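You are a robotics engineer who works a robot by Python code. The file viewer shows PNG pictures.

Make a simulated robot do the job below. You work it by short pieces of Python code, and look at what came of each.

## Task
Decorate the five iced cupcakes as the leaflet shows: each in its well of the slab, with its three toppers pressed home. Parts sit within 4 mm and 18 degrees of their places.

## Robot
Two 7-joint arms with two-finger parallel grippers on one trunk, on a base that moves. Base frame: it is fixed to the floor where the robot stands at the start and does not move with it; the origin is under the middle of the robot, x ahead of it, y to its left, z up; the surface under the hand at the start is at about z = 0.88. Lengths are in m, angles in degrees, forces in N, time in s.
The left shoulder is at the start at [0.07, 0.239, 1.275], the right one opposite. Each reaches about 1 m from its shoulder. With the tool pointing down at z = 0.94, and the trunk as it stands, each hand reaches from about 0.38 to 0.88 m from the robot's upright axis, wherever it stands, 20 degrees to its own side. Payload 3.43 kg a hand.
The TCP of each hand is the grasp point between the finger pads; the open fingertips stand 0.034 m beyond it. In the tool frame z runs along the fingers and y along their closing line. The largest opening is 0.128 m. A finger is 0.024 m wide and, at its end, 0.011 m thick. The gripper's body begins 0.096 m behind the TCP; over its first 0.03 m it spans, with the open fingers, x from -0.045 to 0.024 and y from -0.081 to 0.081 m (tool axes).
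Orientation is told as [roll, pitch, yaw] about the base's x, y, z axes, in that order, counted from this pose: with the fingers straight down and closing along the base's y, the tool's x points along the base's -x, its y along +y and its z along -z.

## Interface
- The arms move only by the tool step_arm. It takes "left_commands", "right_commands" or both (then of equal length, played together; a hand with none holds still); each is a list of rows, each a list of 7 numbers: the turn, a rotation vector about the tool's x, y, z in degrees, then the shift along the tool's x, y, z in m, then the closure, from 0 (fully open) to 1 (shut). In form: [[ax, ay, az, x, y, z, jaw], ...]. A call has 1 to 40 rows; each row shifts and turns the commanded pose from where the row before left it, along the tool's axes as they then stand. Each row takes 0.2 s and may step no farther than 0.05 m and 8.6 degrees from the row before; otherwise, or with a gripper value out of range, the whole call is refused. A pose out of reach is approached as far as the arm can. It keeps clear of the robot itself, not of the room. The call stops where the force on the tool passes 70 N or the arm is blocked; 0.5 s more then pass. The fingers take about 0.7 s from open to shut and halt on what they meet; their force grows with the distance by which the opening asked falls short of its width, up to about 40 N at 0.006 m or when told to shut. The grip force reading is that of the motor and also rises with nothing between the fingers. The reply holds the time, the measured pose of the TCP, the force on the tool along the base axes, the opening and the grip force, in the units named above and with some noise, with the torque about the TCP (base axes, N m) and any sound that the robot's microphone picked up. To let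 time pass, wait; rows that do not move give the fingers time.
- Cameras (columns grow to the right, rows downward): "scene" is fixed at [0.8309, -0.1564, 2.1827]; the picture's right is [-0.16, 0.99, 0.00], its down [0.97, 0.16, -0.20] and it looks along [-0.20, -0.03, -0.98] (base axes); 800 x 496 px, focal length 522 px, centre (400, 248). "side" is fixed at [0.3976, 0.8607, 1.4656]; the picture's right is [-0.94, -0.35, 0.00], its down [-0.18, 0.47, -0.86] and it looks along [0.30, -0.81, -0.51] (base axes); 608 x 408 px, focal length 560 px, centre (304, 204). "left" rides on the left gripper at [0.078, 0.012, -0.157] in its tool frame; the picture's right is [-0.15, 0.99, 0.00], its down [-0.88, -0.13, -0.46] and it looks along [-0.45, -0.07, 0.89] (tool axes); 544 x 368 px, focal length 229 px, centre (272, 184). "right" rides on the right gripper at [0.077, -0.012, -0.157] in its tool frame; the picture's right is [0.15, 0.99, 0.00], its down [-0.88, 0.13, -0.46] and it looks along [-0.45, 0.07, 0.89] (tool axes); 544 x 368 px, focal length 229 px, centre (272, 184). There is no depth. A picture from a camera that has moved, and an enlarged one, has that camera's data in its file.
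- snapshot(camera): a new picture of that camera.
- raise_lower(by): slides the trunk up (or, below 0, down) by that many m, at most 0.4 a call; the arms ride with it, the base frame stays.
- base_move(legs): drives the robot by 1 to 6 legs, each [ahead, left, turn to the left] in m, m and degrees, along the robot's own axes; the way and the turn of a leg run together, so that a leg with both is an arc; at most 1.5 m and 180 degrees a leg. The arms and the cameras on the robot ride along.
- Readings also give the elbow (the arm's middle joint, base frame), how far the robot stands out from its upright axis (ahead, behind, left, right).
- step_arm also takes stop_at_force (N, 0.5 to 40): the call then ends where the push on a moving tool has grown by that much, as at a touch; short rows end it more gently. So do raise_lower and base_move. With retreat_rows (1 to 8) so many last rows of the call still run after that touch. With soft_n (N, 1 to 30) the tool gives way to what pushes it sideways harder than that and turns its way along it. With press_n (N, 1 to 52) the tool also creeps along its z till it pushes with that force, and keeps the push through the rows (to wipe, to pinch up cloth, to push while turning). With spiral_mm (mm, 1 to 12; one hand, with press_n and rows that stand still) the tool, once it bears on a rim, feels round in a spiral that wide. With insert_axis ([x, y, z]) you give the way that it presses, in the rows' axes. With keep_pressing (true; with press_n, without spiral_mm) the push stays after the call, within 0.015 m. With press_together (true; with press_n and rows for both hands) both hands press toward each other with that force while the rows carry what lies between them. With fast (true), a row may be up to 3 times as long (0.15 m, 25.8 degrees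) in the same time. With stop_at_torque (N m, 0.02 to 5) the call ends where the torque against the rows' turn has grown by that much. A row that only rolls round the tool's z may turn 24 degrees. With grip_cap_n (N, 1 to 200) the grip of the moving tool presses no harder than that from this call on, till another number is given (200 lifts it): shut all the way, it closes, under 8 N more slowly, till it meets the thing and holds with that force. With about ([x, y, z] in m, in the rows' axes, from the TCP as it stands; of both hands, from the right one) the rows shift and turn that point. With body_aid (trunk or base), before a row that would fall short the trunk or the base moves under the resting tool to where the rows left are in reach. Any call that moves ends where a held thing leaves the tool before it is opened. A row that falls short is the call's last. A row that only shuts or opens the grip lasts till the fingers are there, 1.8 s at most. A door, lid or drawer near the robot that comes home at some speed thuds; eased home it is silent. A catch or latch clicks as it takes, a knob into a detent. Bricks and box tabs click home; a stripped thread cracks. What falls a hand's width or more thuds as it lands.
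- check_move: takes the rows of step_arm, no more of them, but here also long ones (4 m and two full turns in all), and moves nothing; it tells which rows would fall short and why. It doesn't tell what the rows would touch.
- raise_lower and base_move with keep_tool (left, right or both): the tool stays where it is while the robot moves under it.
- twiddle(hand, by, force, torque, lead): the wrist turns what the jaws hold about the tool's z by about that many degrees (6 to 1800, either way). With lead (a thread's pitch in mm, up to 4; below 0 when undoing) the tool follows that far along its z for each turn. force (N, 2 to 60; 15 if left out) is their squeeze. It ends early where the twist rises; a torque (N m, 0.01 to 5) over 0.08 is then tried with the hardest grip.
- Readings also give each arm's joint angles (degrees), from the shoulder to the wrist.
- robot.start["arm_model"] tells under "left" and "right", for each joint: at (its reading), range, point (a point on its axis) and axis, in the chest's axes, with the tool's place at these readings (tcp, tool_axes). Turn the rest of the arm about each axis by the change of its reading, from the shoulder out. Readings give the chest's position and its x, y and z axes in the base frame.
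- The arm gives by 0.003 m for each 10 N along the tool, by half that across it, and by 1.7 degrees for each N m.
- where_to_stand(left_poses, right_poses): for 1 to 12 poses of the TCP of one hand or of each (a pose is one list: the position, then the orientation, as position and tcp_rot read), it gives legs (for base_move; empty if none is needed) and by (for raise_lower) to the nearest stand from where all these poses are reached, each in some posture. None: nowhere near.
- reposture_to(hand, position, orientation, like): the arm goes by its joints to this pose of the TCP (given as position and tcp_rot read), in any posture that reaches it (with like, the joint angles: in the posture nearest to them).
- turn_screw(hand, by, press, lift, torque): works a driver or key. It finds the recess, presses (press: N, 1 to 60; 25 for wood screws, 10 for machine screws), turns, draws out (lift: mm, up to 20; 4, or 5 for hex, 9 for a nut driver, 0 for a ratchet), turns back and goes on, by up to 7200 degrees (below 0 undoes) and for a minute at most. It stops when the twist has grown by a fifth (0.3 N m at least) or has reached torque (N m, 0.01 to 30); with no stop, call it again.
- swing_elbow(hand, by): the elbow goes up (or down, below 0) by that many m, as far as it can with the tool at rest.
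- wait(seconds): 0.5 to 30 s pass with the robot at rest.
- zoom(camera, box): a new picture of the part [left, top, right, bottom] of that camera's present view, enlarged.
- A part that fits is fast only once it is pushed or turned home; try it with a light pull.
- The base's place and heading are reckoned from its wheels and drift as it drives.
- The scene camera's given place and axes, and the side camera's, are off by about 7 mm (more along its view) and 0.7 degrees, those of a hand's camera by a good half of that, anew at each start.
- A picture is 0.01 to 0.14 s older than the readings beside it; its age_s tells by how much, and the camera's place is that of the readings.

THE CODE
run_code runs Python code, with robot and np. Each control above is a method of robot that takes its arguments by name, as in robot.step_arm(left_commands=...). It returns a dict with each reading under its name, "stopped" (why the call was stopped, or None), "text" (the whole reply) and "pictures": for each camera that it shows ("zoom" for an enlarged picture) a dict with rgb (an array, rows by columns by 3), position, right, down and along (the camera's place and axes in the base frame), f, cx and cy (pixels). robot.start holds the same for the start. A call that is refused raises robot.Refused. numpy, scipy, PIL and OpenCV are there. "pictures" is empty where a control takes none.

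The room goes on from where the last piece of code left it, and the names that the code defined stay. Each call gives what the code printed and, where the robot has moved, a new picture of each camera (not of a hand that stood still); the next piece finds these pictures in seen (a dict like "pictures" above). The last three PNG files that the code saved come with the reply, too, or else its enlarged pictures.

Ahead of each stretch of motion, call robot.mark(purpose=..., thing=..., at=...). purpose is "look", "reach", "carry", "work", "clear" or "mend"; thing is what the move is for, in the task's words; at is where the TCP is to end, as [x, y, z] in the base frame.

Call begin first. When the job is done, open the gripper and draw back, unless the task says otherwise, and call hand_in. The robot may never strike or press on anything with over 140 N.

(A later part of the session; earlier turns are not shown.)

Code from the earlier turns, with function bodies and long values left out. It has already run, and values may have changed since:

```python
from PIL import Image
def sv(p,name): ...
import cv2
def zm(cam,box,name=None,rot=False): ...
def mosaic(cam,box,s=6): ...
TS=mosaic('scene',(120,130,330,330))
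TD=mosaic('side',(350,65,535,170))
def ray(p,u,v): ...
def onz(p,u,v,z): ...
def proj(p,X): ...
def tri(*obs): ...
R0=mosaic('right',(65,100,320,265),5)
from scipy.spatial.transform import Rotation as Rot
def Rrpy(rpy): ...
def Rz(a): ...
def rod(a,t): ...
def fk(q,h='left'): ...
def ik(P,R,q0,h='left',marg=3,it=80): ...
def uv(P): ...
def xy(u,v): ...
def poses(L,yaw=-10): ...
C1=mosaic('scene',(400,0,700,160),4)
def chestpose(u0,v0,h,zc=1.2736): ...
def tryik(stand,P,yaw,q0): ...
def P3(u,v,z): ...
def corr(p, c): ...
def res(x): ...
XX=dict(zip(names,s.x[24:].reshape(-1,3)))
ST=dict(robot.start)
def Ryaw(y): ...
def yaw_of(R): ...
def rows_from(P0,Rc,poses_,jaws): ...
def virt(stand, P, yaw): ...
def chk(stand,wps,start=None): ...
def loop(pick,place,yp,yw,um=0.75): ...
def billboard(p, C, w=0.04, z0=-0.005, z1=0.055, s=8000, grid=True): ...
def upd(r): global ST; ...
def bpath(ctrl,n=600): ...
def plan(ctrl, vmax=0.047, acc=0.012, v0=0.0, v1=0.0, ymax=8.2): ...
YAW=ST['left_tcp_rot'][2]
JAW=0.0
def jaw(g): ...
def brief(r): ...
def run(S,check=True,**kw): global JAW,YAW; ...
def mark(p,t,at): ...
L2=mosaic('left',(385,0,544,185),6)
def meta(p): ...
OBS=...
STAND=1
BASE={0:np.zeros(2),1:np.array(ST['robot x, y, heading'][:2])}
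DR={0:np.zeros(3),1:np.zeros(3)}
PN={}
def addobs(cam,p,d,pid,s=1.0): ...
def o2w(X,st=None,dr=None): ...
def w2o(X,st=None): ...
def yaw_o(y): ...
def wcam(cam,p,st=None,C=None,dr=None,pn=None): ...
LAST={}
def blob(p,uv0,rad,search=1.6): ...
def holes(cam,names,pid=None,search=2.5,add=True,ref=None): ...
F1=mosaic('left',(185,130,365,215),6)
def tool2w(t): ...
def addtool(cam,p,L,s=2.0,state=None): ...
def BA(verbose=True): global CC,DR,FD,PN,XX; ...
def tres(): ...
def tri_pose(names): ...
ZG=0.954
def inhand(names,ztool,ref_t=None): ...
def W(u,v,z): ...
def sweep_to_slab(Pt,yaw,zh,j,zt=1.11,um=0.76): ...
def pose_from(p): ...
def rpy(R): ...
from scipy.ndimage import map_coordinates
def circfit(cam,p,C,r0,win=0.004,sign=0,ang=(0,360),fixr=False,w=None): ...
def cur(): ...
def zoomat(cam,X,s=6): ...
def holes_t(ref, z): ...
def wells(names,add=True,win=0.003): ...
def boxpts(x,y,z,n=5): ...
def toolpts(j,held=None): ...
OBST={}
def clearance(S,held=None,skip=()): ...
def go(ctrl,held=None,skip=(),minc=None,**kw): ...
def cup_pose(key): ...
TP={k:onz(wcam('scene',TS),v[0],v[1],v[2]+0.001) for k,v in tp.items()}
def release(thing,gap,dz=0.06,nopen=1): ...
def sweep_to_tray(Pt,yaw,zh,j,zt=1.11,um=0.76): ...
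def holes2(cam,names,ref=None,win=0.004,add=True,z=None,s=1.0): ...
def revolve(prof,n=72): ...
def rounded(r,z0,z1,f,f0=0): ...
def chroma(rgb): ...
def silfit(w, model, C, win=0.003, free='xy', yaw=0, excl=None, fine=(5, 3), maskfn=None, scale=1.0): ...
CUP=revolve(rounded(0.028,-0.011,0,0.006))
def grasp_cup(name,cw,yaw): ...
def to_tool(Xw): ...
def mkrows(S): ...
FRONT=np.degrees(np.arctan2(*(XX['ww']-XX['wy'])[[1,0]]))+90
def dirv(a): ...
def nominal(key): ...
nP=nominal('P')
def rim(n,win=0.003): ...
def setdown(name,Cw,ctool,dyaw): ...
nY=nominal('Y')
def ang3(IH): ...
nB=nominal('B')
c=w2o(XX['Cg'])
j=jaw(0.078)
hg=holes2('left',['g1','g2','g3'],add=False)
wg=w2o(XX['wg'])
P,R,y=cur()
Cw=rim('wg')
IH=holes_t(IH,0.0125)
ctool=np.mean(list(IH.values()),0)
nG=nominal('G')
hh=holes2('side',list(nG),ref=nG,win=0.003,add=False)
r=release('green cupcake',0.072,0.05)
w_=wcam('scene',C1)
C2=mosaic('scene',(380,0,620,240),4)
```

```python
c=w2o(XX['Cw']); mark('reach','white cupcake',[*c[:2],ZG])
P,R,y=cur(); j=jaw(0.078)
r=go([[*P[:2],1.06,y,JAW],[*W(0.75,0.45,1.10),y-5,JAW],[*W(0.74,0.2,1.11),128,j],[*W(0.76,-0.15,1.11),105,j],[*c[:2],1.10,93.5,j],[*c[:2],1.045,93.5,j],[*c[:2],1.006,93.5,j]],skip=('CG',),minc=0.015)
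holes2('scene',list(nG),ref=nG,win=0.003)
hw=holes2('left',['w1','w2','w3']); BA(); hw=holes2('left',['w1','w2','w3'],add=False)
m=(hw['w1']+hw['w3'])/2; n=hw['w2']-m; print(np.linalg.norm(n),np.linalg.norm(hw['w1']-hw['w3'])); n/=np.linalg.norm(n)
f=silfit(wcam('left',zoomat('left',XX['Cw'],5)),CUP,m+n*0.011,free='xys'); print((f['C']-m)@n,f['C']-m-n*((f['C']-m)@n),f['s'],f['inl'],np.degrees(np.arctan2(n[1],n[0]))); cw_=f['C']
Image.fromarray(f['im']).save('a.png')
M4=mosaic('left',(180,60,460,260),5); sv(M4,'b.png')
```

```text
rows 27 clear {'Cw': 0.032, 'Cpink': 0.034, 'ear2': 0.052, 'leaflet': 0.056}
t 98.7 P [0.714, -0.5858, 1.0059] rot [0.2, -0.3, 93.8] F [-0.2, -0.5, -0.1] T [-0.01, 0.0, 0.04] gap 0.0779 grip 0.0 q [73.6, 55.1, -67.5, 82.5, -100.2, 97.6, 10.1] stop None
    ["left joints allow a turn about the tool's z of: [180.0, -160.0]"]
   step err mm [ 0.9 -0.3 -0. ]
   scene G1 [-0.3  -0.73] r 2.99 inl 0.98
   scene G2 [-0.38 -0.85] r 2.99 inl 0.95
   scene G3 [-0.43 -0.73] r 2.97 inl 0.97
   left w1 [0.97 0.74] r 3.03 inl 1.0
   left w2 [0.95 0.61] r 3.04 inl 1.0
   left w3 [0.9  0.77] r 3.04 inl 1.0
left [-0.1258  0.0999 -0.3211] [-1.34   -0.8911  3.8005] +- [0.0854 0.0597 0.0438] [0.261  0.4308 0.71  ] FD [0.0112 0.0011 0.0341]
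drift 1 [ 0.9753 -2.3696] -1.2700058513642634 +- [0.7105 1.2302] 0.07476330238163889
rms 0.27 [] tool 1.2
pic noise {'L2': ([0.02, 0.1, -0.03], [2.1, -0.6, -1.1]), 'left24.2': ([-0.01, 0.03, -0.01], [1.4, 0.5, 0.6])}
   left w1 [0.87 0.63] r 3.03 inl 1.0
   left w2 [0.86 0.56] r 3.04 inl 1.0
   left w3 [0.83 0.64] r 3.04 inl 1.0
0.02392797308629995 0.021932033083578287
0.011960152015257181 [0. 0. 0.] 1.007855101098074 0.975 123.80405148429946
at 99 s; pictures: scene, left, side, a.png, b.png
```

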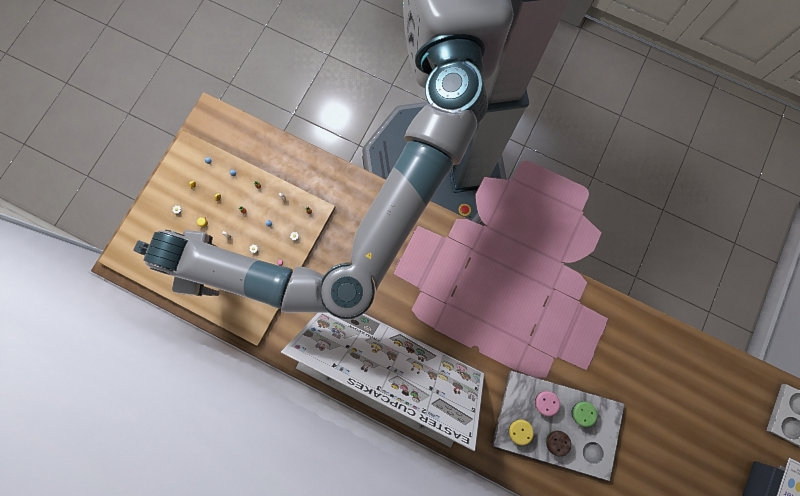

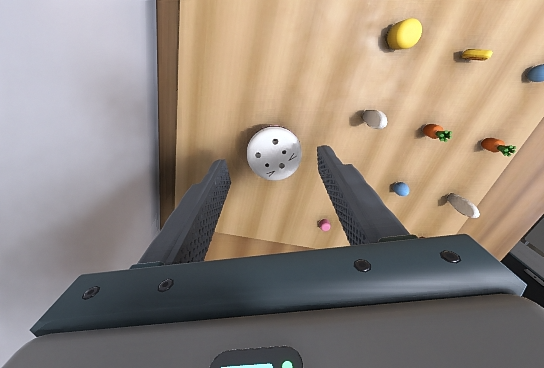

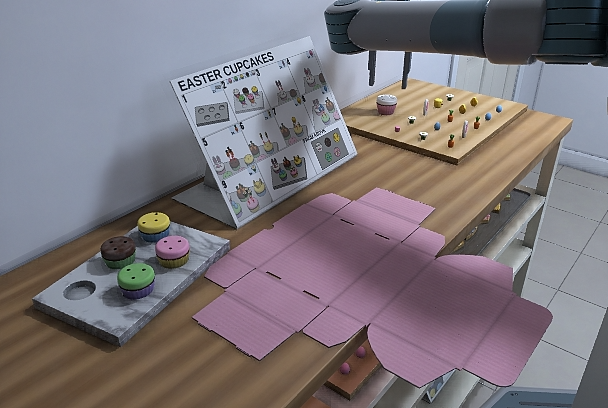

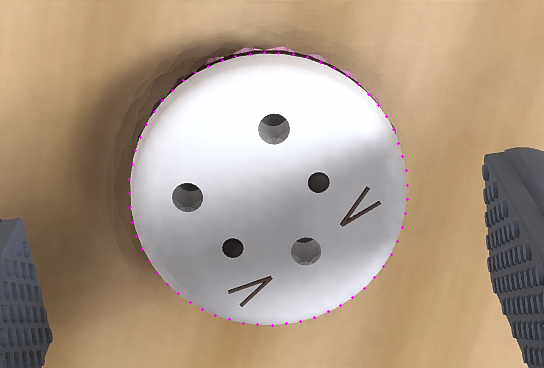

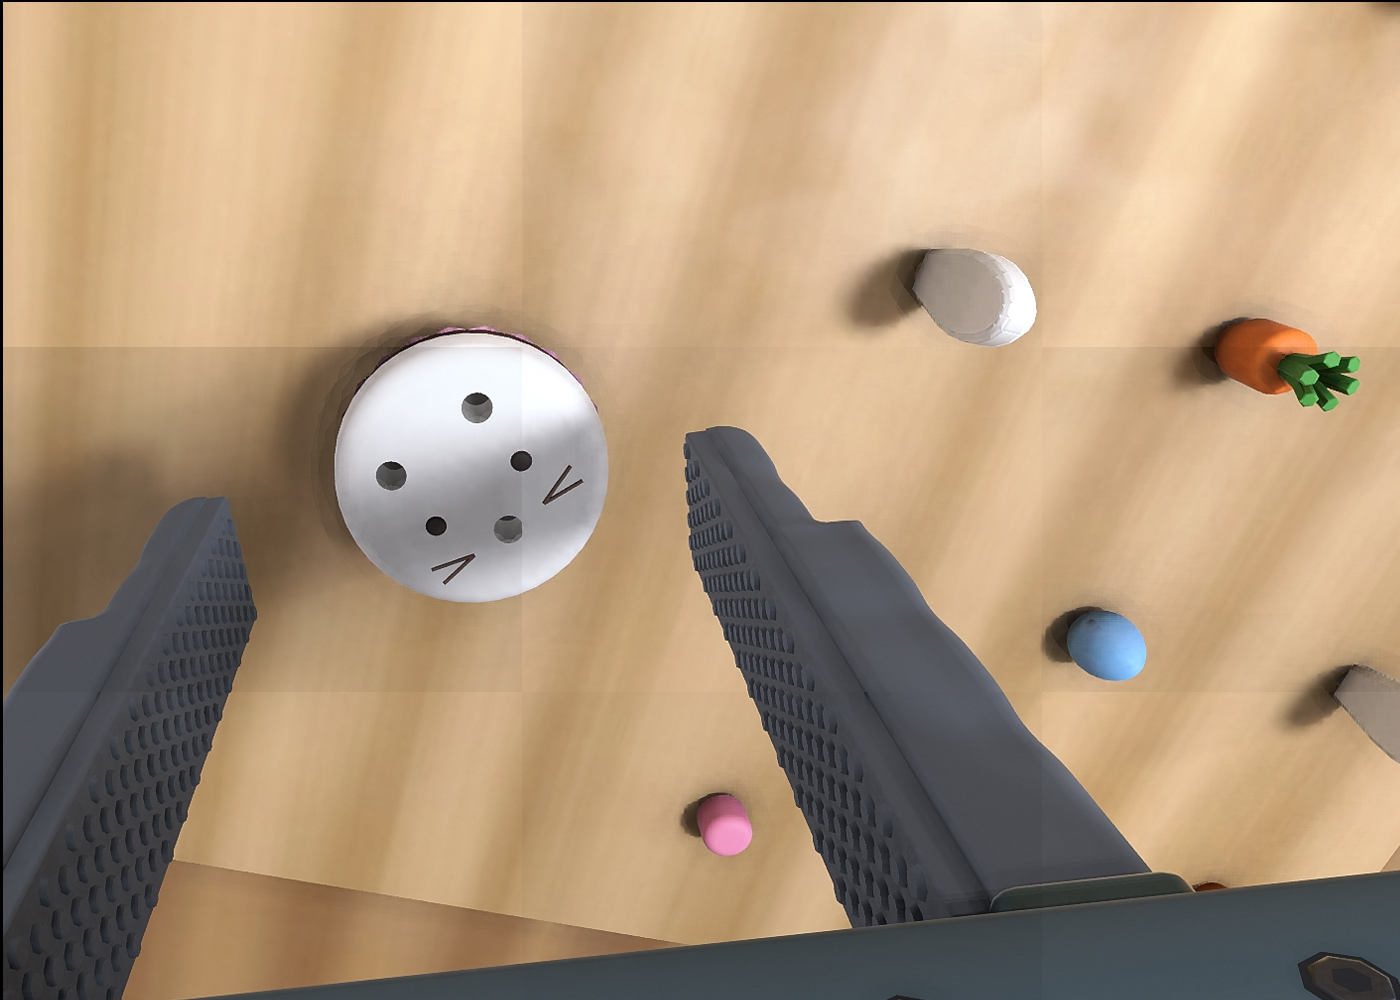

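```python
M5=mosaic('left',(340,90,500,235),6)
r=grasp_cup('white cupcake',cw_,93.8)
assert 0.053<r['left_finger_gap']<0.06
IH=holes_t({k:to_tool(v) for k,v in hw.items()},0.0125); OBST.pop('Cw')
STEP=0.088; vv=P3(0,1,0)
t_=w2o(XX['ww']-STEP*vv); ww=w2o(XX['ww']); mark('carry','white cupcake',[*ww[:2],0.946])
r=go(sweep_to_slab(t_,143,1.025,1.0,zt=1.11),held=(0.028,0.056),minc=0.012)
hd=ST['robot x, y, heading'][2]+np.degrees(DR[STAND][2]); leg=Rz(-hd)@vv*STEP; print(leg)
def drive(leg):
    global STAND
    r=upd(robot.base_move(legs=[[float(leg[0]),float(leg[1]),0.0]])); brief(r); print(r['robot x, y, heading'])
    b=np.array(r['robot x, y, heading'][:2]); bw=o2w(np.r_[b,0]); th=DR[STAND][2]; STAND+=1; BASE[STAND]=b; DR[STAND]=np.r_[bw[:2]-b,th]; return r
r=drive(leg)
```

```text
t 101.4 P [0.7121, -0.5821, 0.9555] rot [0.2, -0.2, 93.4] F [-0.1, 0.8, -0.3] T [-0.02, -0.04, 0.01] gap 0.0562 grip 6.6 q [69.1, 55.3, -68.4, 82.7, -102.0, 92.5, 9.7] stop None
    ["left joints allow a turn about the tool's z of: [180.0, -160.0]"]
w1 [0.0161 0.0032 0.0125] 3.04 1.0
w2 [-0.01    0.0064  0.0125] 3.04 0.99
w3 [ 0.0046 -0.0155  0.0125] 3.05 0.99
rows 27 clear {'CB': 0.035, 'Cpink': 0.039, 'CG': 0.041, 'CY': 0.045}
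t 108.1 P [0.9353, 0.2796, 1.0224] rot [0.1, 0.0, 142.9] F [0.3, 0.1, 0.0] T [-0.04, -0.03, 0.0] gap 0.0562 grip 6.2 q [86.5, 124.1, -94.6, 47.7, -83.6, 85.9, -42.6] stop None
    ["left joints allow a turn about the tool's z of: [130.0, -210.0]"]
   step err mm [-0.2  1.4 -0.9]
[-0.0724  0.05    0.    ]
t 110.0 P [0.9578, 0.3623, 1.023] rot [0.0, 0.0, 142.8] F [0.3, 0.2, -1.0] T [0.03, 0.0, 0.0] gap 0.0562 grip 6.6 q [86.5, 124.2, -94.5, 47.9, -83.5, 85.9, -42.5] stop None
[0.0926, -0.0328, -71.4]
at 110 s; pictures: scene, right, left, side, 496_zoom.png, 497_zoom.png, 501_zoom.png
```

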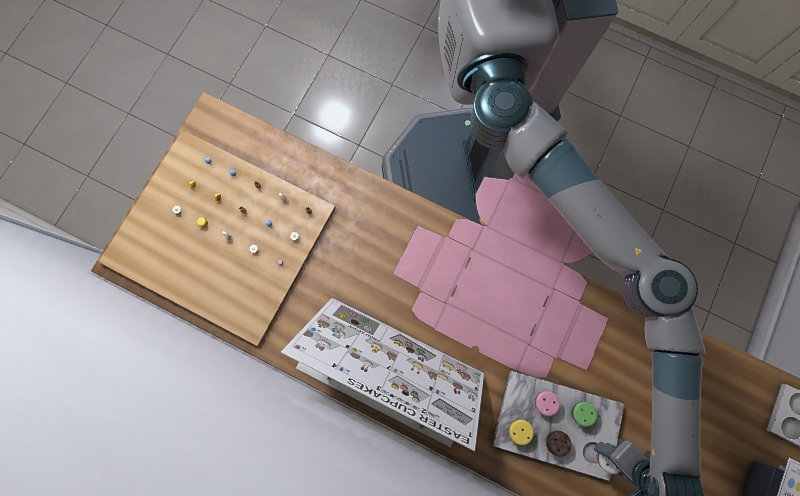

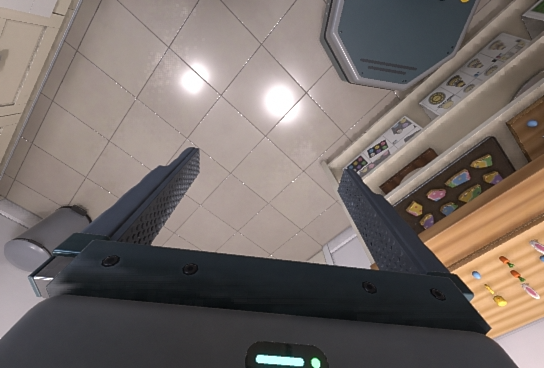

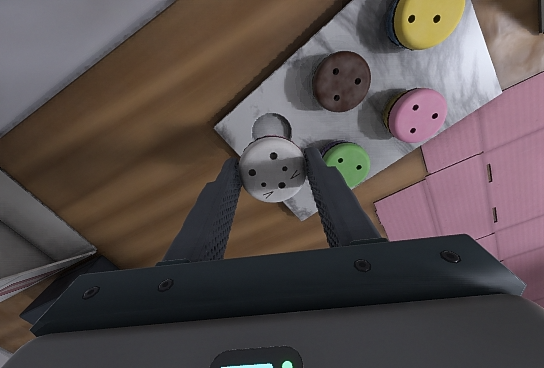

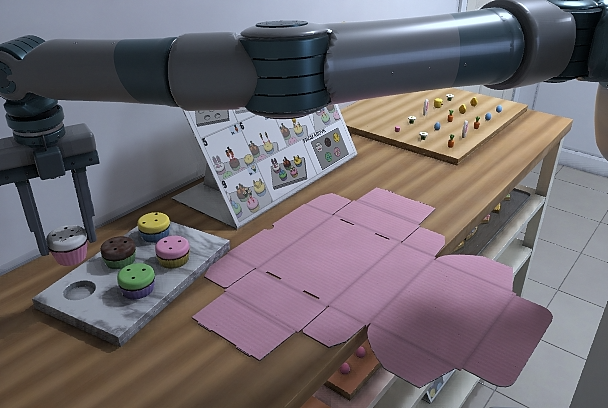

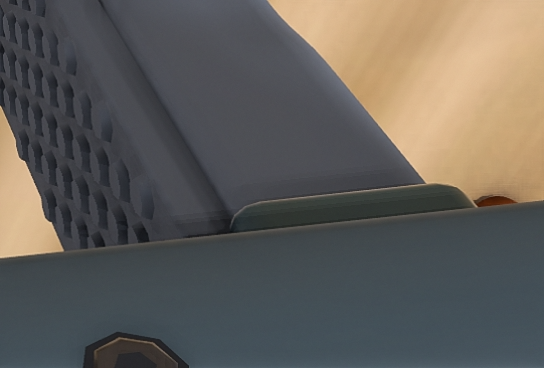

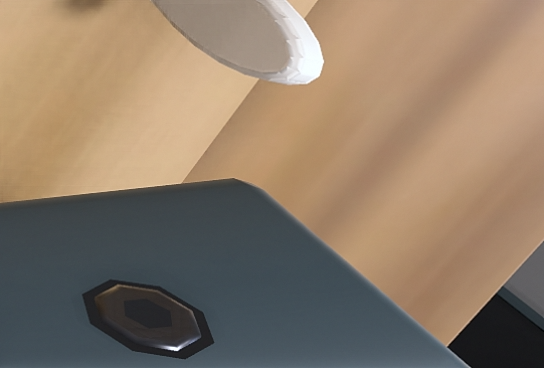

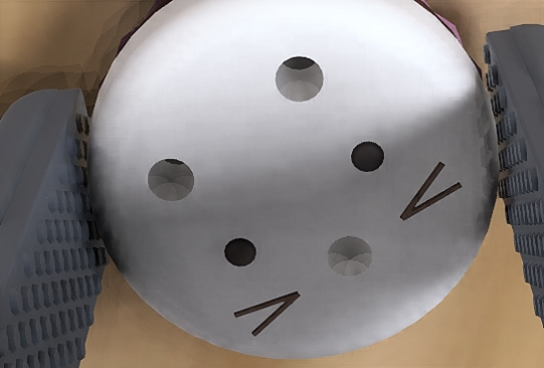

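```python
holes2('left',list(nB),win=0.006); holes2('left',list(nP),win=0.006); holes2('left',['G1','G2','G3'],win=0.006); BA()
Cw=rim('ww'); Image.fromarray(LAST['im']).save('a.png')
hh=holes2('left',list(nB),add=False)
IH=holes_t(IH,0.0125); mt=(IH['w1']+IH['w3'])/2; nt=IH['w2']-mt; nt/=np.linalg.norm(nt); ctool=mt+0.012*nt; print(ctool)
P,R,y=cur(); fw=R@nt; fa=np.degrees(np.arctan2(fw[1],fw[0])); print('faces',fa,yaw_o(FRONT),w2o(Cw)-P)
```

```text
left B1 [ 0.47 -1.59] r 3.04 inl 1.0
   left B2 [ 0.42 -1.56] r 3.05 inl 1.0
   left B3 [ 0.47 -1.53] r 3.05 inl 1.0
   left P1 [ 0.52 -1.53] r 3.04 inl 1.0
   left P2 [ 0.49 -1.51] r 3.04 inl 1.0
   left P3 [ 0.51 -1.5 ] r 3.05 inl 1.0
   left G1 [-1.02 -0.59] r 2.96 inl 0.62
   left G2 [ 0.52 -1.61] r 3.04 inl 1.0
   left G3 [ 0.53 -1.59] r 3.03 inl 1.0
left [-0.1163  0.1064 -0.3189] [-1.3654 -0.8573  3.8171] +- [0.0839 0.0591 0.0437] [0.2587 0.4273 0.7092] FD [0.0112 0.0011 0.0341]
drift 1 [ 0.9768 -2.3738] -1.2679695816159406 +- [0.7094 1.2285] 0.0746516572927144
drift 2 [ 2.2525 -1.0712] -1.2833894823340692 +- [1.304  2.0958] 0.1207111239850058
rms 0.41 [('left110.0', 'G1', [-0.5, -6.2])] tool 1.3
pic noise {'L2': ([0.01, 0.1, -0.03], [2.1, -0.6, -1.0]), 'left24.2': ([-0.01, 0.03, -0.01], [1.4, 0.5, 0.5])}
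rim ww [-0.05 -0.03  0.  ] 0.97
   left B1 [0.01 0.02] r 3.04 inl 1.0
   left B2 [-0.03  0.04] r 3.05 inl 1.0
   left B3 [0.   0.07] r 3.05 inl 1.0
w1 [0.0162 0.0032 0.0125] 3.04 1.0
w2 [-0.0099  0.0064  0.0125] 3.04 1.0
w3 [ 0.0046 -0.0155  0.0125] 3.05 1.0
[0.0002 0.0002 0.0125]
faces 174.56887844104983 174.3341116414691 [ 0.0034 -0.0025 -0.1232]
at 110 s; pictures: a.png
```

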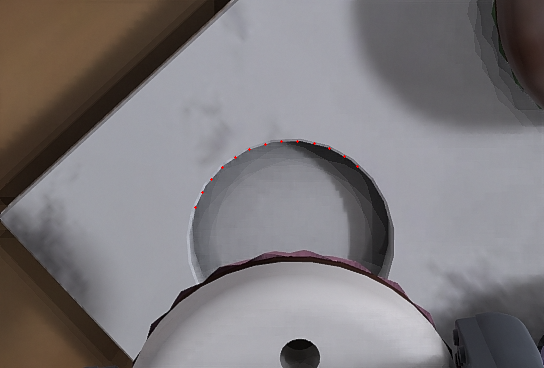

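```python
OBS[:]=[o for o in OBS if not(o['pid']=='left110.0' and o['n']=='G1')]
P,R,y=cur(); y2=y-0.2; t=w2o(Cw+[0,0.0004,0])-Ryaw(y2)@np.r_[ctool[:2],0]; mark('carry','white cupcake',[*t[:2],0.946])
r=go([[*t[:2],P[2]-0.015,y2,1],[*t[:2],P[2]-0.03,y2,1],[*t[:2],0.96,y2,1],[*t[:2],0.940,y2,1]],vmax=0.005,stop_at_force=4)
assert r['left_position'][2]<0.949
nW={k:v for k,v in nominal('W').items()}; f_=dirv(FRONT); nW['W1']-=0.0008*f_; nW['W3']-=0.0008*f_; nW['W2']-=0.001*f_
hh=holes2('side',list(nW),ref=nW,win=0.003,add=False)
assert np.abs(np.mean([hh[k]-nW[k] for k in hh],0)).max()<0.002
r=release('white cupcake',0.072,0.05); OBST['CW']=(XX['ww'],0.028,0.934)
holes2('left',list(nW),ref=nW,win=0.003); holes2('side',list(nW),ref=nW,win=0.003); holes2('left',list(nB)); BA()
def crop(w,X,half=0.03,out=400):
    q=proj(w,X); s=half*w['f']/((np.array(X)-w['position'])@w['along']); k=out/2/s
    M=np.array([[k,0,out/2-k*q[0]+0.5*k-0.5],[0,k,out/2-k*q[1]+0.5*k-0.5]])
    return {**w,'rgb':cv2.warpAffine(w['rgb'],M,(out,out),flags=cv2.INTER_CUBIC),'f':w['f']*k,'cx':out/2+k*(w['cx']-q[0]),'cy':out/2+k*(w['cy']-q[1])}
V={'scene':wcam('scene',TS),'side':wcam('side',TD),'R0':wcam('right',R0,0),'L2':wcam('left',L2,1,pn=PN['L2']),'M5':wcam('left',M5,1,pn=PN['left98.7'])}
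rows_=[np.hstack([crop(V[v],[*TP[k][:2],0.92],0.028,300)['rgb'] for v in V]) for k in ('ear1','ear2')]
Image.fromarray(np.vstack(rows_)).save('a.png')
```

```text
rows 18 clear {'CB': 0.043, 'CG': 0.044, 'wall': 0.082, 'Cpink': 0.113}
t 114.2 P [0.9608, 0.3619, 0.9444] rot [0.1, 0.0, 142.8] F [-1.0, -0.1, -0.4] T [-0.01, -0.01, 0.01] gap 0.0562 grip 6.0 q [95.5, 122.6, -106.7, 44.8, -83.5, 79.5, -43.7] stop stopped in row 18 (left hand): the force on the tool changed by as much as was asked; the commanded pose now lies on the row's line, as far along as the tool got
    ["left joints allow a turn about the tool's z of: [120.0, -220.0]", "stopped in row 18 (left hand): the force on the tool changed by as much as was asked; the commanded pose now lies on the row's line, as far along as the tool got"]
   step err mm [-0.3  1.5  4.9]
   side W1 [0.76 0.16] r 3.02 inl 0.93
   side W2 [ 0.75 -0.03] r 3.01 inl 0.87
   side W3 [0.87 0.11] r 3.01 inl 0.83
t 116.1 P [0.9622, 0.3627, 0.9963] rot [0.1, 0.0, 142.8] F [-0.6, -0.8, 0.3] T [0.0, 0.0, 0.03] gap 0.0723 grip 0.2 q [88.3, 123.1, -99.4, 46.3, -81.8, 82.9, -43.2] stop None
    ["left joints allow a turn about the tool's z of: [130.0, -220.0]"]
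   left W1 [-0.64  2.12] r 3.08 inl 1.0
   left W2 [-0.75  1.96] r 3.07 inl 1.0
   left W3 [-0.54  1.98] r 3.06 inl 1.0
   side W1 [0.09 0.3 ] r 3.02 inl 0.9
   side W2 [0.13 0.11] r 3.04 inl 0.88
   side W3 [0.25 0.21] r 3.01 inl 0.9
   left B1 [-0.45  0.97] r 3.06 inl 1.0
   left B2 [-0.4   0.86] r 3.07 inl 1.0
   left B3 [-0.51  0.86] r 3.07 inl 1.0
left [-0.13    0.0995 -0.3212] [-1.3377 -0.9113  3.839 ] +- [0.084  0.059  0.0435] [0.2584 0.4273 0.7078] FD [0.0112 0.0011 0.0341]
drift 1 [ 0.9873 -2.3522] -1.2682058674031071 +- [0.7091 1.2276] 0.07443631753912193
drift 2 [ 2.6098 -2.3081] -1.2362985601930176 +- [1.1131 1.93  ] 0.1148244746638305
rms 0.26 [] tool 1.3
pic noise {'L2': ([0.02, 0.1, -0.03], [2.1, -0.7, -1.1]), 'left24.2': ([-0.01, 0.03, -0.01], [1.4, 0.5, 0.5])}
at 116 s; pictures: scene, left, side, a.png
```

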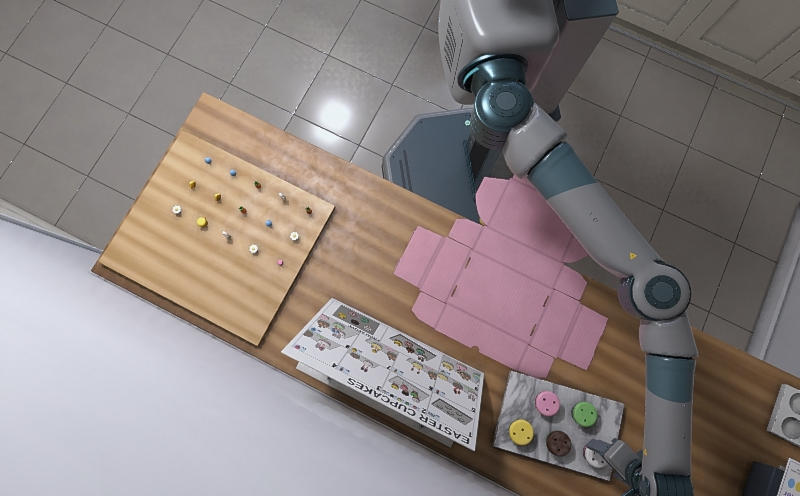

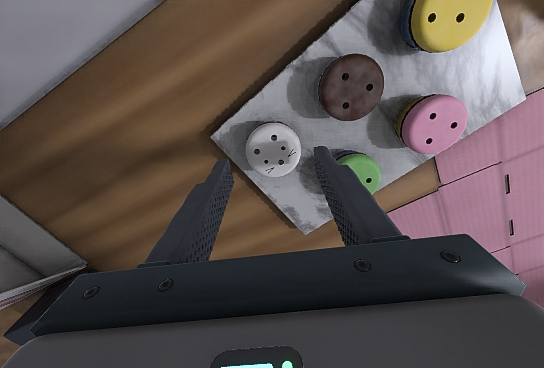

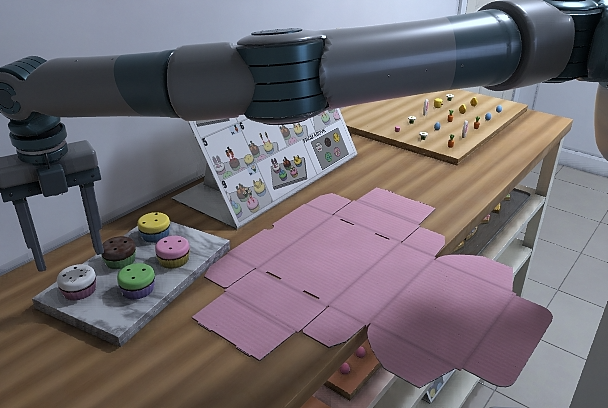

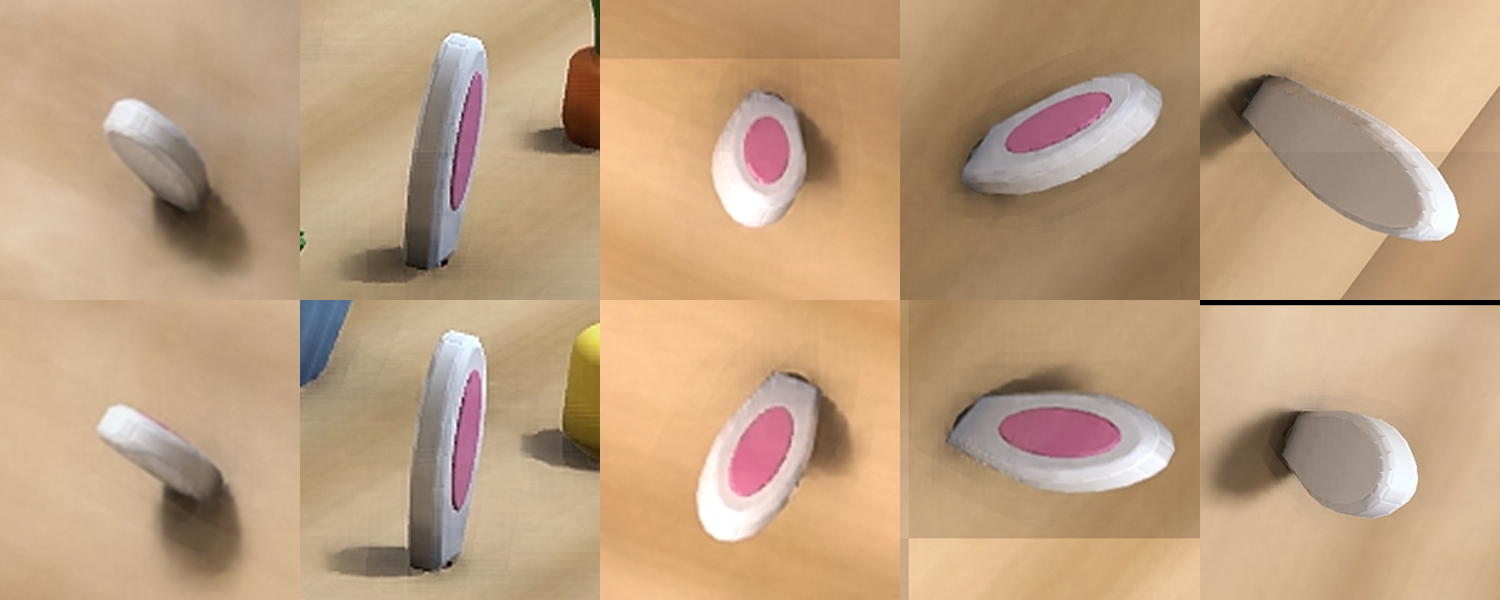

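```python
def hull(q):
    H=cv2.convexHull(q.astype(np.float32),returnPoints=False)[:,0]; H=q[H]; E=np.roll(H,-1,0)-H; L=np.linalg.norm(E,axis=1); m=L>0.02
    H,E,L=H[m],E[m],L[m]; n=np.stack([E[:,1],-E[:,0]],1)/L[:,None]
    if ((H-H.mean(0))*n).sum()<0: n=-n
    return H,E,L,n
def hsamp(q,N_=100):
    H,E,L,n=hull(q); s=np.r_[0,np.cumsum(L)]; t=np.linspace(0,s[-1],N_,endpoint=False); i=np.clip(np.searchsorted(s,t,'right')-1,0,len(H)-1)
    return H[i]+E[i]*((t-s[i])/L[i])[:,None],n[i]
def mvfit(fn,x0,sg,views,wins=(10,6,4,3,2),voff=1.5,excl=None):
    x0=np.array(x0,float); sg=np.array(sg,float); F=[chroma(w['rgb']) for w in views]; nv=len(views); z=np.zeros(len(x0)+2*nv)
    X=lambda z:x0+z[:len(x0)]*sg; off=lambda z,i:z[len(x0)+2*i:len(x0)+2*i+2]*voff
    for wn in wins:
        G=[]; tot=0
        for i,w in enumerate(views):
            Q,N=hsamp(proj(w,fn(X(z)))+off(z,i)); rs=np.arange(-wn,wn+.01,0.25); S=Q[:,None,:]+N[:,None,:]*rs[None,:,None]-0.5
            I=np.stack([map_coordinates(F[i][...,k],[S[...,1],S[...,0]],order=1,cval=np.nan) for k in range(3)],-1)
            E=np.nan_to_num(np.linalg.norm(np.gradient(I,axis=1),axis=2)); j=E.argmax(1); kp=np.ones(len(Q),bool) if excl is None else ~excl(i,Q,N)
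            ok=(j>0)&(j<len(rs)-1)&(E.max(1)>0.25*np.median(E.max(1)))&kp; tot+=kp.sum(); G.append((Q+N*rs[j][:,None])[ok])
        def rf(z):
            P=fn(X(z)); r=[]
            for i,w in enumerate(views):
                H,E,L,n=hull(proj(w,P)+off(z,i)); r.append((G[i]@n.T-(H*n).sum(1)).max(1))
            return np.concatenate(r)
        for it in range(4):
            r=rf(z); J=np.stack([(rf(z+0.02*e)-rf(z-0.02*e))/0.04 for e in np.eye(len(z))],1); wt=1/(1+(r/max(0.7,wn/4))**2)*0.3
            Hh=J.T@(J*wt[:,None])+np.eye(len(z)); z=z-np.linalg.solve(Hh,J.T@(wt*r)+z)
    ims=[]
    for i,w in enumerate(views):
        im=w['rgb'].copy(); Q,N=hsamp(proj(w,fn(X(z)))+off(z,i),70); kp=np.ones(len(Q),bool) if excl is None else ~excl(i,Q,N)
        for q in Q[kp]: cv2.circle(im,(int(q[0]),int(q[1])),1,(255,0,255),-1)
        ims.append(im)
    return dict(x=X(z),sd=np.sqrt(np.diag(np.linalg.inv(Hh)))[:len(x0)]*sg,inl=float((np.abs(rf(z))<1.3).sum()/tot),ims=ims,off=z[len(x0):]*voff)
def place(M,x,y,z,yaw=0,tx=0,ty=0,piv=0.0):
    return (M@Rz(yaw).T-[0,0,piv])@Rot.from_rotvec(np.radians([tx,ty,0])).as_matrix().T+[x,y,z+piv]
def plate(zs,ws,t,b):
    L=[]
    for z,w in zip(zs,ws):
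        for s in(1,-1): L+=[[s*(t/2-b),w,z],[s*(t/2-b),-w,z],[s*t/2,max(w-b,0),min(z,zs[-1]-b)],[s*t/2,-max(w-b,0),min(z,zs[-1]-b)]]
    return np.array(L)
def earM(a=0.0085,h=0.045,t=0.007,zc=0.022,b=0.001):
    th=np.linspace(-np.arcsin(min(0.99,zc/(h-zc))),np.pi/2,16); return plate(zc+(h-zc)*np.sin(th),a*np.cos(th),t,b)
ZT=0.898; ims=[]; EAR={}
for k in('ear1','ear2'):
    vs=[crop(V[v],[*TP[k][:2],0.92],0.028,280) for v in V]
    f=mvfit(lambda p:place(earM(*p[4:8]),p[0],p[1],p[2],p[3],p[8],p[9]),[*TP[k][:2],ZT,150,0.0085,0.045,0.007,0.021,0,0],[.002,.002,.001,20,.001,.001,.001,.002,2,2],vs,voff=2.5)
    print(k,f['x'],f['sd'],f['inl'],f['off'].round(1)); ims.append(np.hstack(f['ims'])); EAR[k]=f['x']
Image.fromarray(np.vstack(ims)).save('a.png')
```

```text
ear1 [  0.4785  -0.5039   0.8988 164.241    0.0086   0.0449   0.0062   0.021   -0.4481   0.2461] [0.0002 0.0003 0.0003 0.4412 0.0001 0.0002 0.0001 0.0002 0.1868 0.1452] 0.672 [-0.6 -1.8 -1.8  1.6  1.1  2.3  0.3 -0.5  2.  -1. ]
ear2 [  0.5981  -0.6207   0.8988 149.2063   0.0082   0.0444   0.0066   0.0206   1.2629   1.2793] [0.0003 0.0003 0.0004 0.7375 0.0001 0.0002 0.0001 0.0002 0.2252 0.1853] 0.514 [ 0.1 -0.3  2.3  1.1 -0.2  3.8 -1.2  1.4 -0.3  2.1]
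at 116 s; pictures: a.png
```

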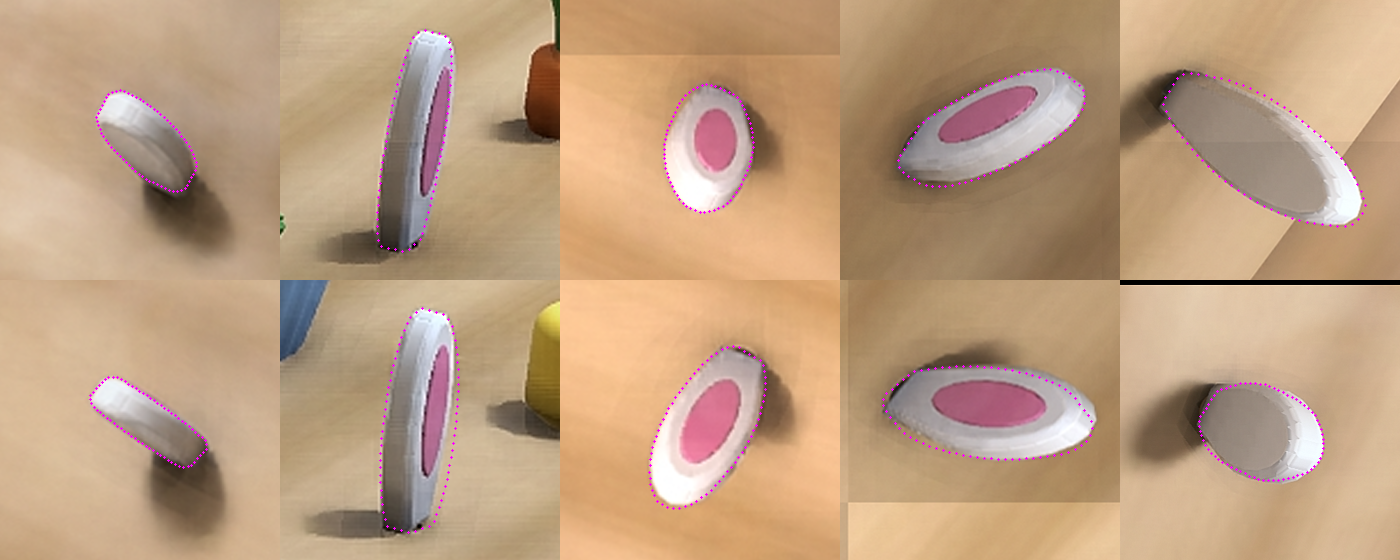

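```python
ims=[]
k='ear2'; vs=[crop(V[v],[*TP[k][:2],0.92],0.028,280) for v in V]
f=mvfit(lambda p:place(earM(*p[4:8]),p[0],p[1],p[2],p[3],p[8],p[9]),[0.598,-0.6207,0.8988,163,0.0085,0.045,0.0062,0.021,0,0],[.002,.002,.0005,10,.0002,.0003,.0002,.0005,1,1],vs,voff=2.5,wins=(7,5,4,3,2))
print(k,f['x'],f['inl']); EAR[k]=f['x']; ims.append(np.hstack(f['ims']))
def wingM(wm=0.0098,h=0.027,t=0.0062,zm=0.0115,wb=0.005):
    return plate([0,zm-0.0045,zm-0.0015,zm+0.0015,zm+0.0045,h-0.0015,h],[wb,wm-0.0012,wm,wm,wm-0.0014,0.0028,0.001],t,0.0008)
V['M3']=None; V.pop('M3'); V['F1']=wcam('left',F1,1,pn=PN.get('left10.1'))
WING={}
for k,vv_ in(('wing1',['scene','side','R0','F1']),('wing2',['scene','side','L2'])):
    vs=[crop(V[v],[*TP[k][:2],0.911],0.02,280) for v in vv_]
    f=mvfit(lambda p:place(wingM(*p[4:9]),p[0],p[1],p[2],p[3]),[*TP[k][:2],0.8985,100,0.0098,0.027,0.0062,0.0115,0.005],[.002,.002,.001,20,.001,.001,.001,.002,.001],vs,voff=3,wins=(14,9,6,4,3))
    print(k,f['x'],f['inl']); WING[k]=f['x']; ims.append(np.hstack(f['ims']+[0*f['ims'][0]]*(5-len(vs))))
Image.fromarray(np.vstack(ims)).save('a.png')
def eggM(r=0.0078,h=0.022,zm=0.0095,zb=-0.001):
    a=np.linspace(0,np.pi/2,9); return revolve([(r*np.cos(t),zm+(h-zm)*np.sin(t)) for t in a]+[(r*np.cos(t),max(0,zm-(zm-zb)*np.sin(t))) for t in a[1:]],36)
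def cylM(r,h,f,f0): return revolve(rounded(r,0,h,f,f0),36)
def carM(r=0.007,h=0.018,rb=0.0052): return revolve(rounded(r,0.013,h,0.003)+[(r-0.0004,0.006),(rb,0.0008),(rb-0.001,0)],36)
ims=[]; RND={}
for k,fn,p0,s0,vv_,zc in [('egg3',eggM,[.0078,.022,.0095,-.001],[.001]*4,['scene','side','R0','L2','M5'],0.011),('nose',cylM,[.0067,.0135,.002,.001],[.001]*4,['scene','side','R0','L2'],0.007),('head',cylM,[.0115,.024,.004,.004],[.001]*4,['scene','side','L2'],0.012),('car2',carM,[.007,.018,.0052],[.001]*3,['scene','side','R0','L2','M5'],0.012)]:
    vs=[crop(V[v],[*TP[k][:2],0.8985+zc],0.02,240) for v in vv_]
    f=mvfit(lambda p:place(fn(*p[3:]),p[0],p[1],p[2]),[TP[k][0],TP[k][1]-0.001,0.8985]+p0,[.002,.002,.0005]+s0,vs,voff=2.5,wins=(12,8,5,4,3))
    print(k,f['x'],f['inl']); RND[k]=f['x']; ims.append(np.hstack(f['ims']+[0*f['ims'][0]]*(5-len(vs))))
Image.fromarray(np.vstack(ims)).save('b.png')
```

```text
ear2 [  0.5991  -0.6209   0.8987 165.2154   0.0085   0.0449   0.0061   0.0216   0.087   -0.5149] 0.628
wing1 [ 0.4817 -0.7422  0.8987 86.1678  0.0099  0.0269  0.0032  0.0106  0.0046] 0.4725
wing2 [ 0.5045 -0.6701  0.8991 88.5408  0.01    0.0259  0.0058  0.0116  0.0052] 0.4666666666666667
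egg3 [ 0.5502 -0.5266  0.8982  0.008   0.0214  0.0083 -0.0009] 0.836
nose [ 0.6446 -0.4786  0.8986  0.0066  0.0129  0.0023  0.002 ] 0.725
head [ 0.5757 -0.6924  0.8987  0.0113  0.0234  0.0039  0.0047] 0.7066666666666667
car2 [ 0.5274 -0.598   0.8984  0.0071  0.0173  0.0059] 0.668
at 116 s; pictures: a.png, b.png
```

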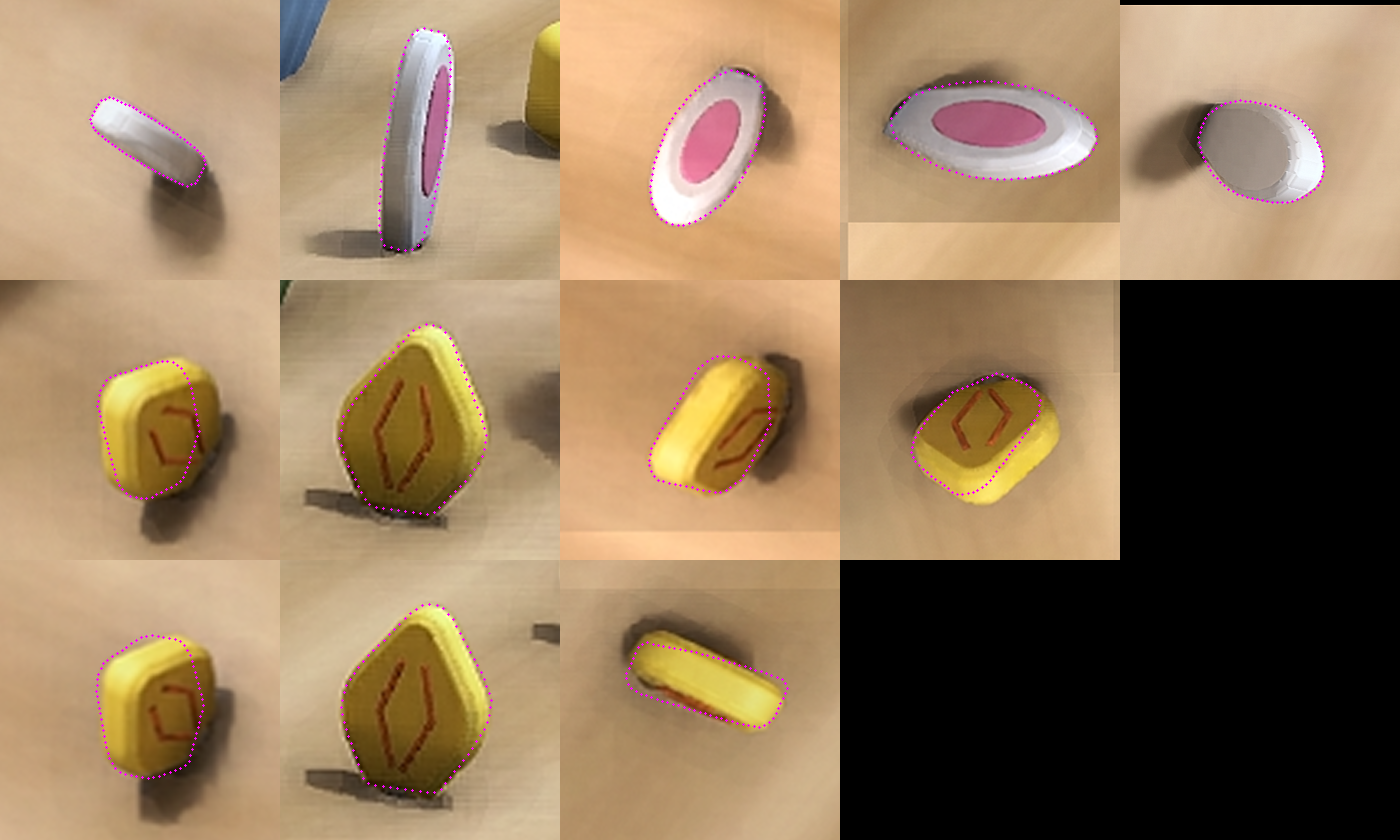

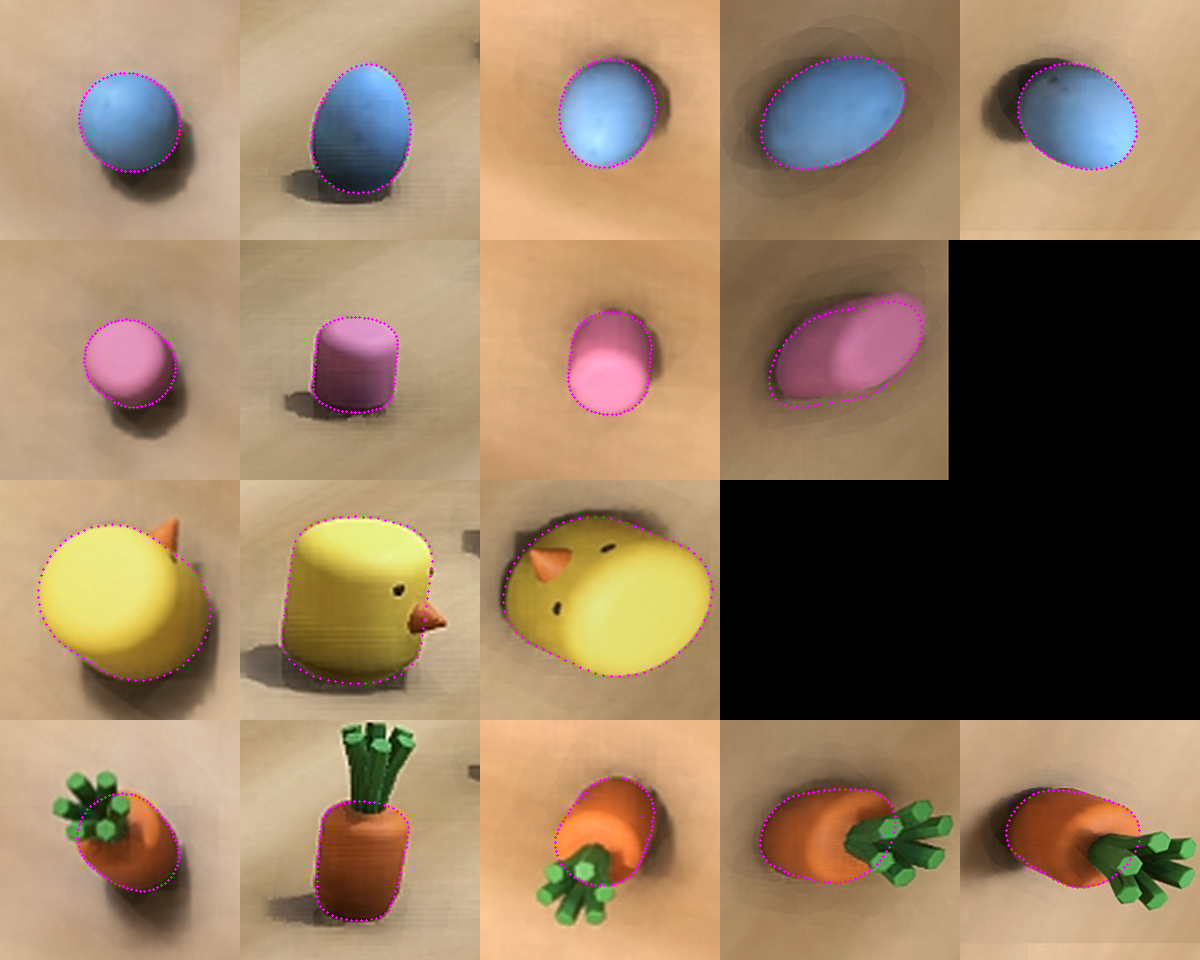

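```python
KF={'R':Rrpy(ST['left_tcp_rot']),'C':np.eye(3)*np.radians(0.3)**2}
def skew(d): return np.array([[0,-d[2],d[1]],[d[2],0,-d[0]],[-d[1],d[0],0]])
def kf_upd(H,z,s):
    K=KF['C']@H.T@np.linalg.inv(H@KF['C']@H.T+np.eye(len(z))*s*s); d=K@z; KF['C']=(np.eye(3)-K@H)@KF['C']; KF['R']=Rot.from_rotvec(d).as_matrix()@KF['R']; return d
TILT=[np.zeros(3)]
def mkrows(S):
    P,R,y=cur(); Rc=KF['R']; E0=Rot.from_matrix(Rc@Ryaw(y).T).as_rotvec()
    Q=np.vstack([[*P,y],S[:,:4]]); mv=(np.abs(np.diff(Q,axis=0))>1e-7).any(1); far=np.linalg.norm(S[-1,:3]-P)>0.2
    fr=np.minimum(1,np.cumsum(mv)/max(1,0.6*mv.sum()))*(1 if far else 0)
    rows=rows_from(P,Rc,[(s[:3],Rot.from_rotvec(E0*(1-f_)+TILT[0]*f_).as_matrix()@Ryaw(s[3])) for f_,s in zip(fr,S)],np.clip(S[:,4],0,1))
    return [r_ if m_ else [0.,0.,0.,0.,0.,0.,r_[6]] for r_,m_ in zip(rows,mv)]
def brief(r):
    print('t',r['t'],'P',r['left_position'],'rot',r['left_tcp_rot'],'F',r['left_contact_force'],'T',r['left_ft_torque'],'gap',r['left_finger_gap'],'grip',r['left_grip_force'],'q',r['left_joint angles'])
    known=('t:','left_','right_','trunk','robot x','stands','chest','left joints allow')
    ex=[l for l in r['text'].split('\n') if not l.startswith(known)]
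    if ex: print('   ',ex)
def run(S,check=True,**kw):
    global YAW,JAW
    S=np.array(S,float); rows=mkrows(S); P,R,y=cur(); r0=np.array(ST['left_position'])
    if check:
        c=robot.check_move(left_commands=rows)
        if 'every row' not in c['text']: raise RuntimeError(c['text'])
    r=upd(robot.step_arm(left_commands=rows,**kw)); YAW=S[-1,3]; JAW=S[-1,4]; brief(r)
    for w in rows: KF['R']=KF['R']@Rot.from_rotvec(w[:3],degrees=True).as_matrix()
    KF['C']=KF['C']+np.eye(3)*np.radians(0.03)**2; d=S[-1,:3]-P; e=np.array(r['left_position'])-r0-d
    eo=Rot.from_matrix(Rrpy(r['left_tcp_rot'])@KF['R'].T).as_rotvec()
    if not r['stopped'] and np.linalg.norm(d)>0.2 and 'press_n' not in kw:
        dd=kf_upd(-skew(d),e,0.0015); kf_upd(np.eye(3),eo-dd,np.radians(0.3))
    print('   step err mm',(e*1e3).round(1),'meas-cmd deg',np.degrees(eo).round(2),'cmd',rpy(KF['R']).round(2))
    return r
def go(ctrl,held=None,skip=(),minc=None,**kw):
    P,R,y=cur(); pk={k:kw.pop(k) for k in ('vmax','acc','v0','v1') if k in kw}
    S=plan([[*P,y,JAW]]+[list(c) for c in ctrl],**pk); c=clearance(S,held,skip); print('rows',len(S),'clear',c)
    if minc is not None and min(c.values())<minc: raise RuntimeError('too close')
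    return run(S,**kw)
ZT=0.8985
def to_tray(Pt,yaw,zh,j,skip=(),zt=1.09):
    P,R,y=cur(); u,v=uv(o2w(P)); ut,vt=uv(o2w(Pt))
    ctrl=[[*P[:2],max(P[2]+0.015,zt-0.04),y,JAW],[*W(u-0.03,v-0.06,zt),y,JAW],[*W(0.76,0.25,zt+0.01),(2*y+yaw)/3,(JAW+j)/2],[*W(max(0.74,min(ut,0.76)),-0.12,zt+0.01),(y+2*yaw)/3,j],[*Pt[:2],zt-0.01,yaw,j],[*Pt[:2],zh+0.03,yaw,j],[*Pt[:2],zh,yaw,j]]
    return go(ctrl,skip=skip,minc=0.010)
e1=EAR['ear1']; yw=yaw_o(164.5)-90; tgt=w2o([e1[0],e1[1],ZT])
mark('reach','bunny ear',[*tgt[:2],ZT+0.046])
r=to_tray(tgt,yw,ZT+0.045+0.034+0.02,jaw(0.022),skip=('CW',))
```

```text
rows 28 clear {'ear1': 0.02, 'CG': 0.039, 'CB': 0.039, 'egg3': 0.06}
t 123.4 P [0.483, -0.4924, 0.993] rot [-0.2, -0.6, 75.6] F [-0.5, 0.1, -0.3] T [-0.02, -0.01, 0.0] gap 0.022 grip 0.0 q [75.5, 43.9, -76.2, 111.2, -98.5, 97.4, 32.6]
   step err mm [-2.7  1.5 -3.3] meas-cmd deg [ 0.53 -0.34 -0.14] cmd [-0.07 -0.2  75.57]
at 123 s; pictures: scene, left, side
```

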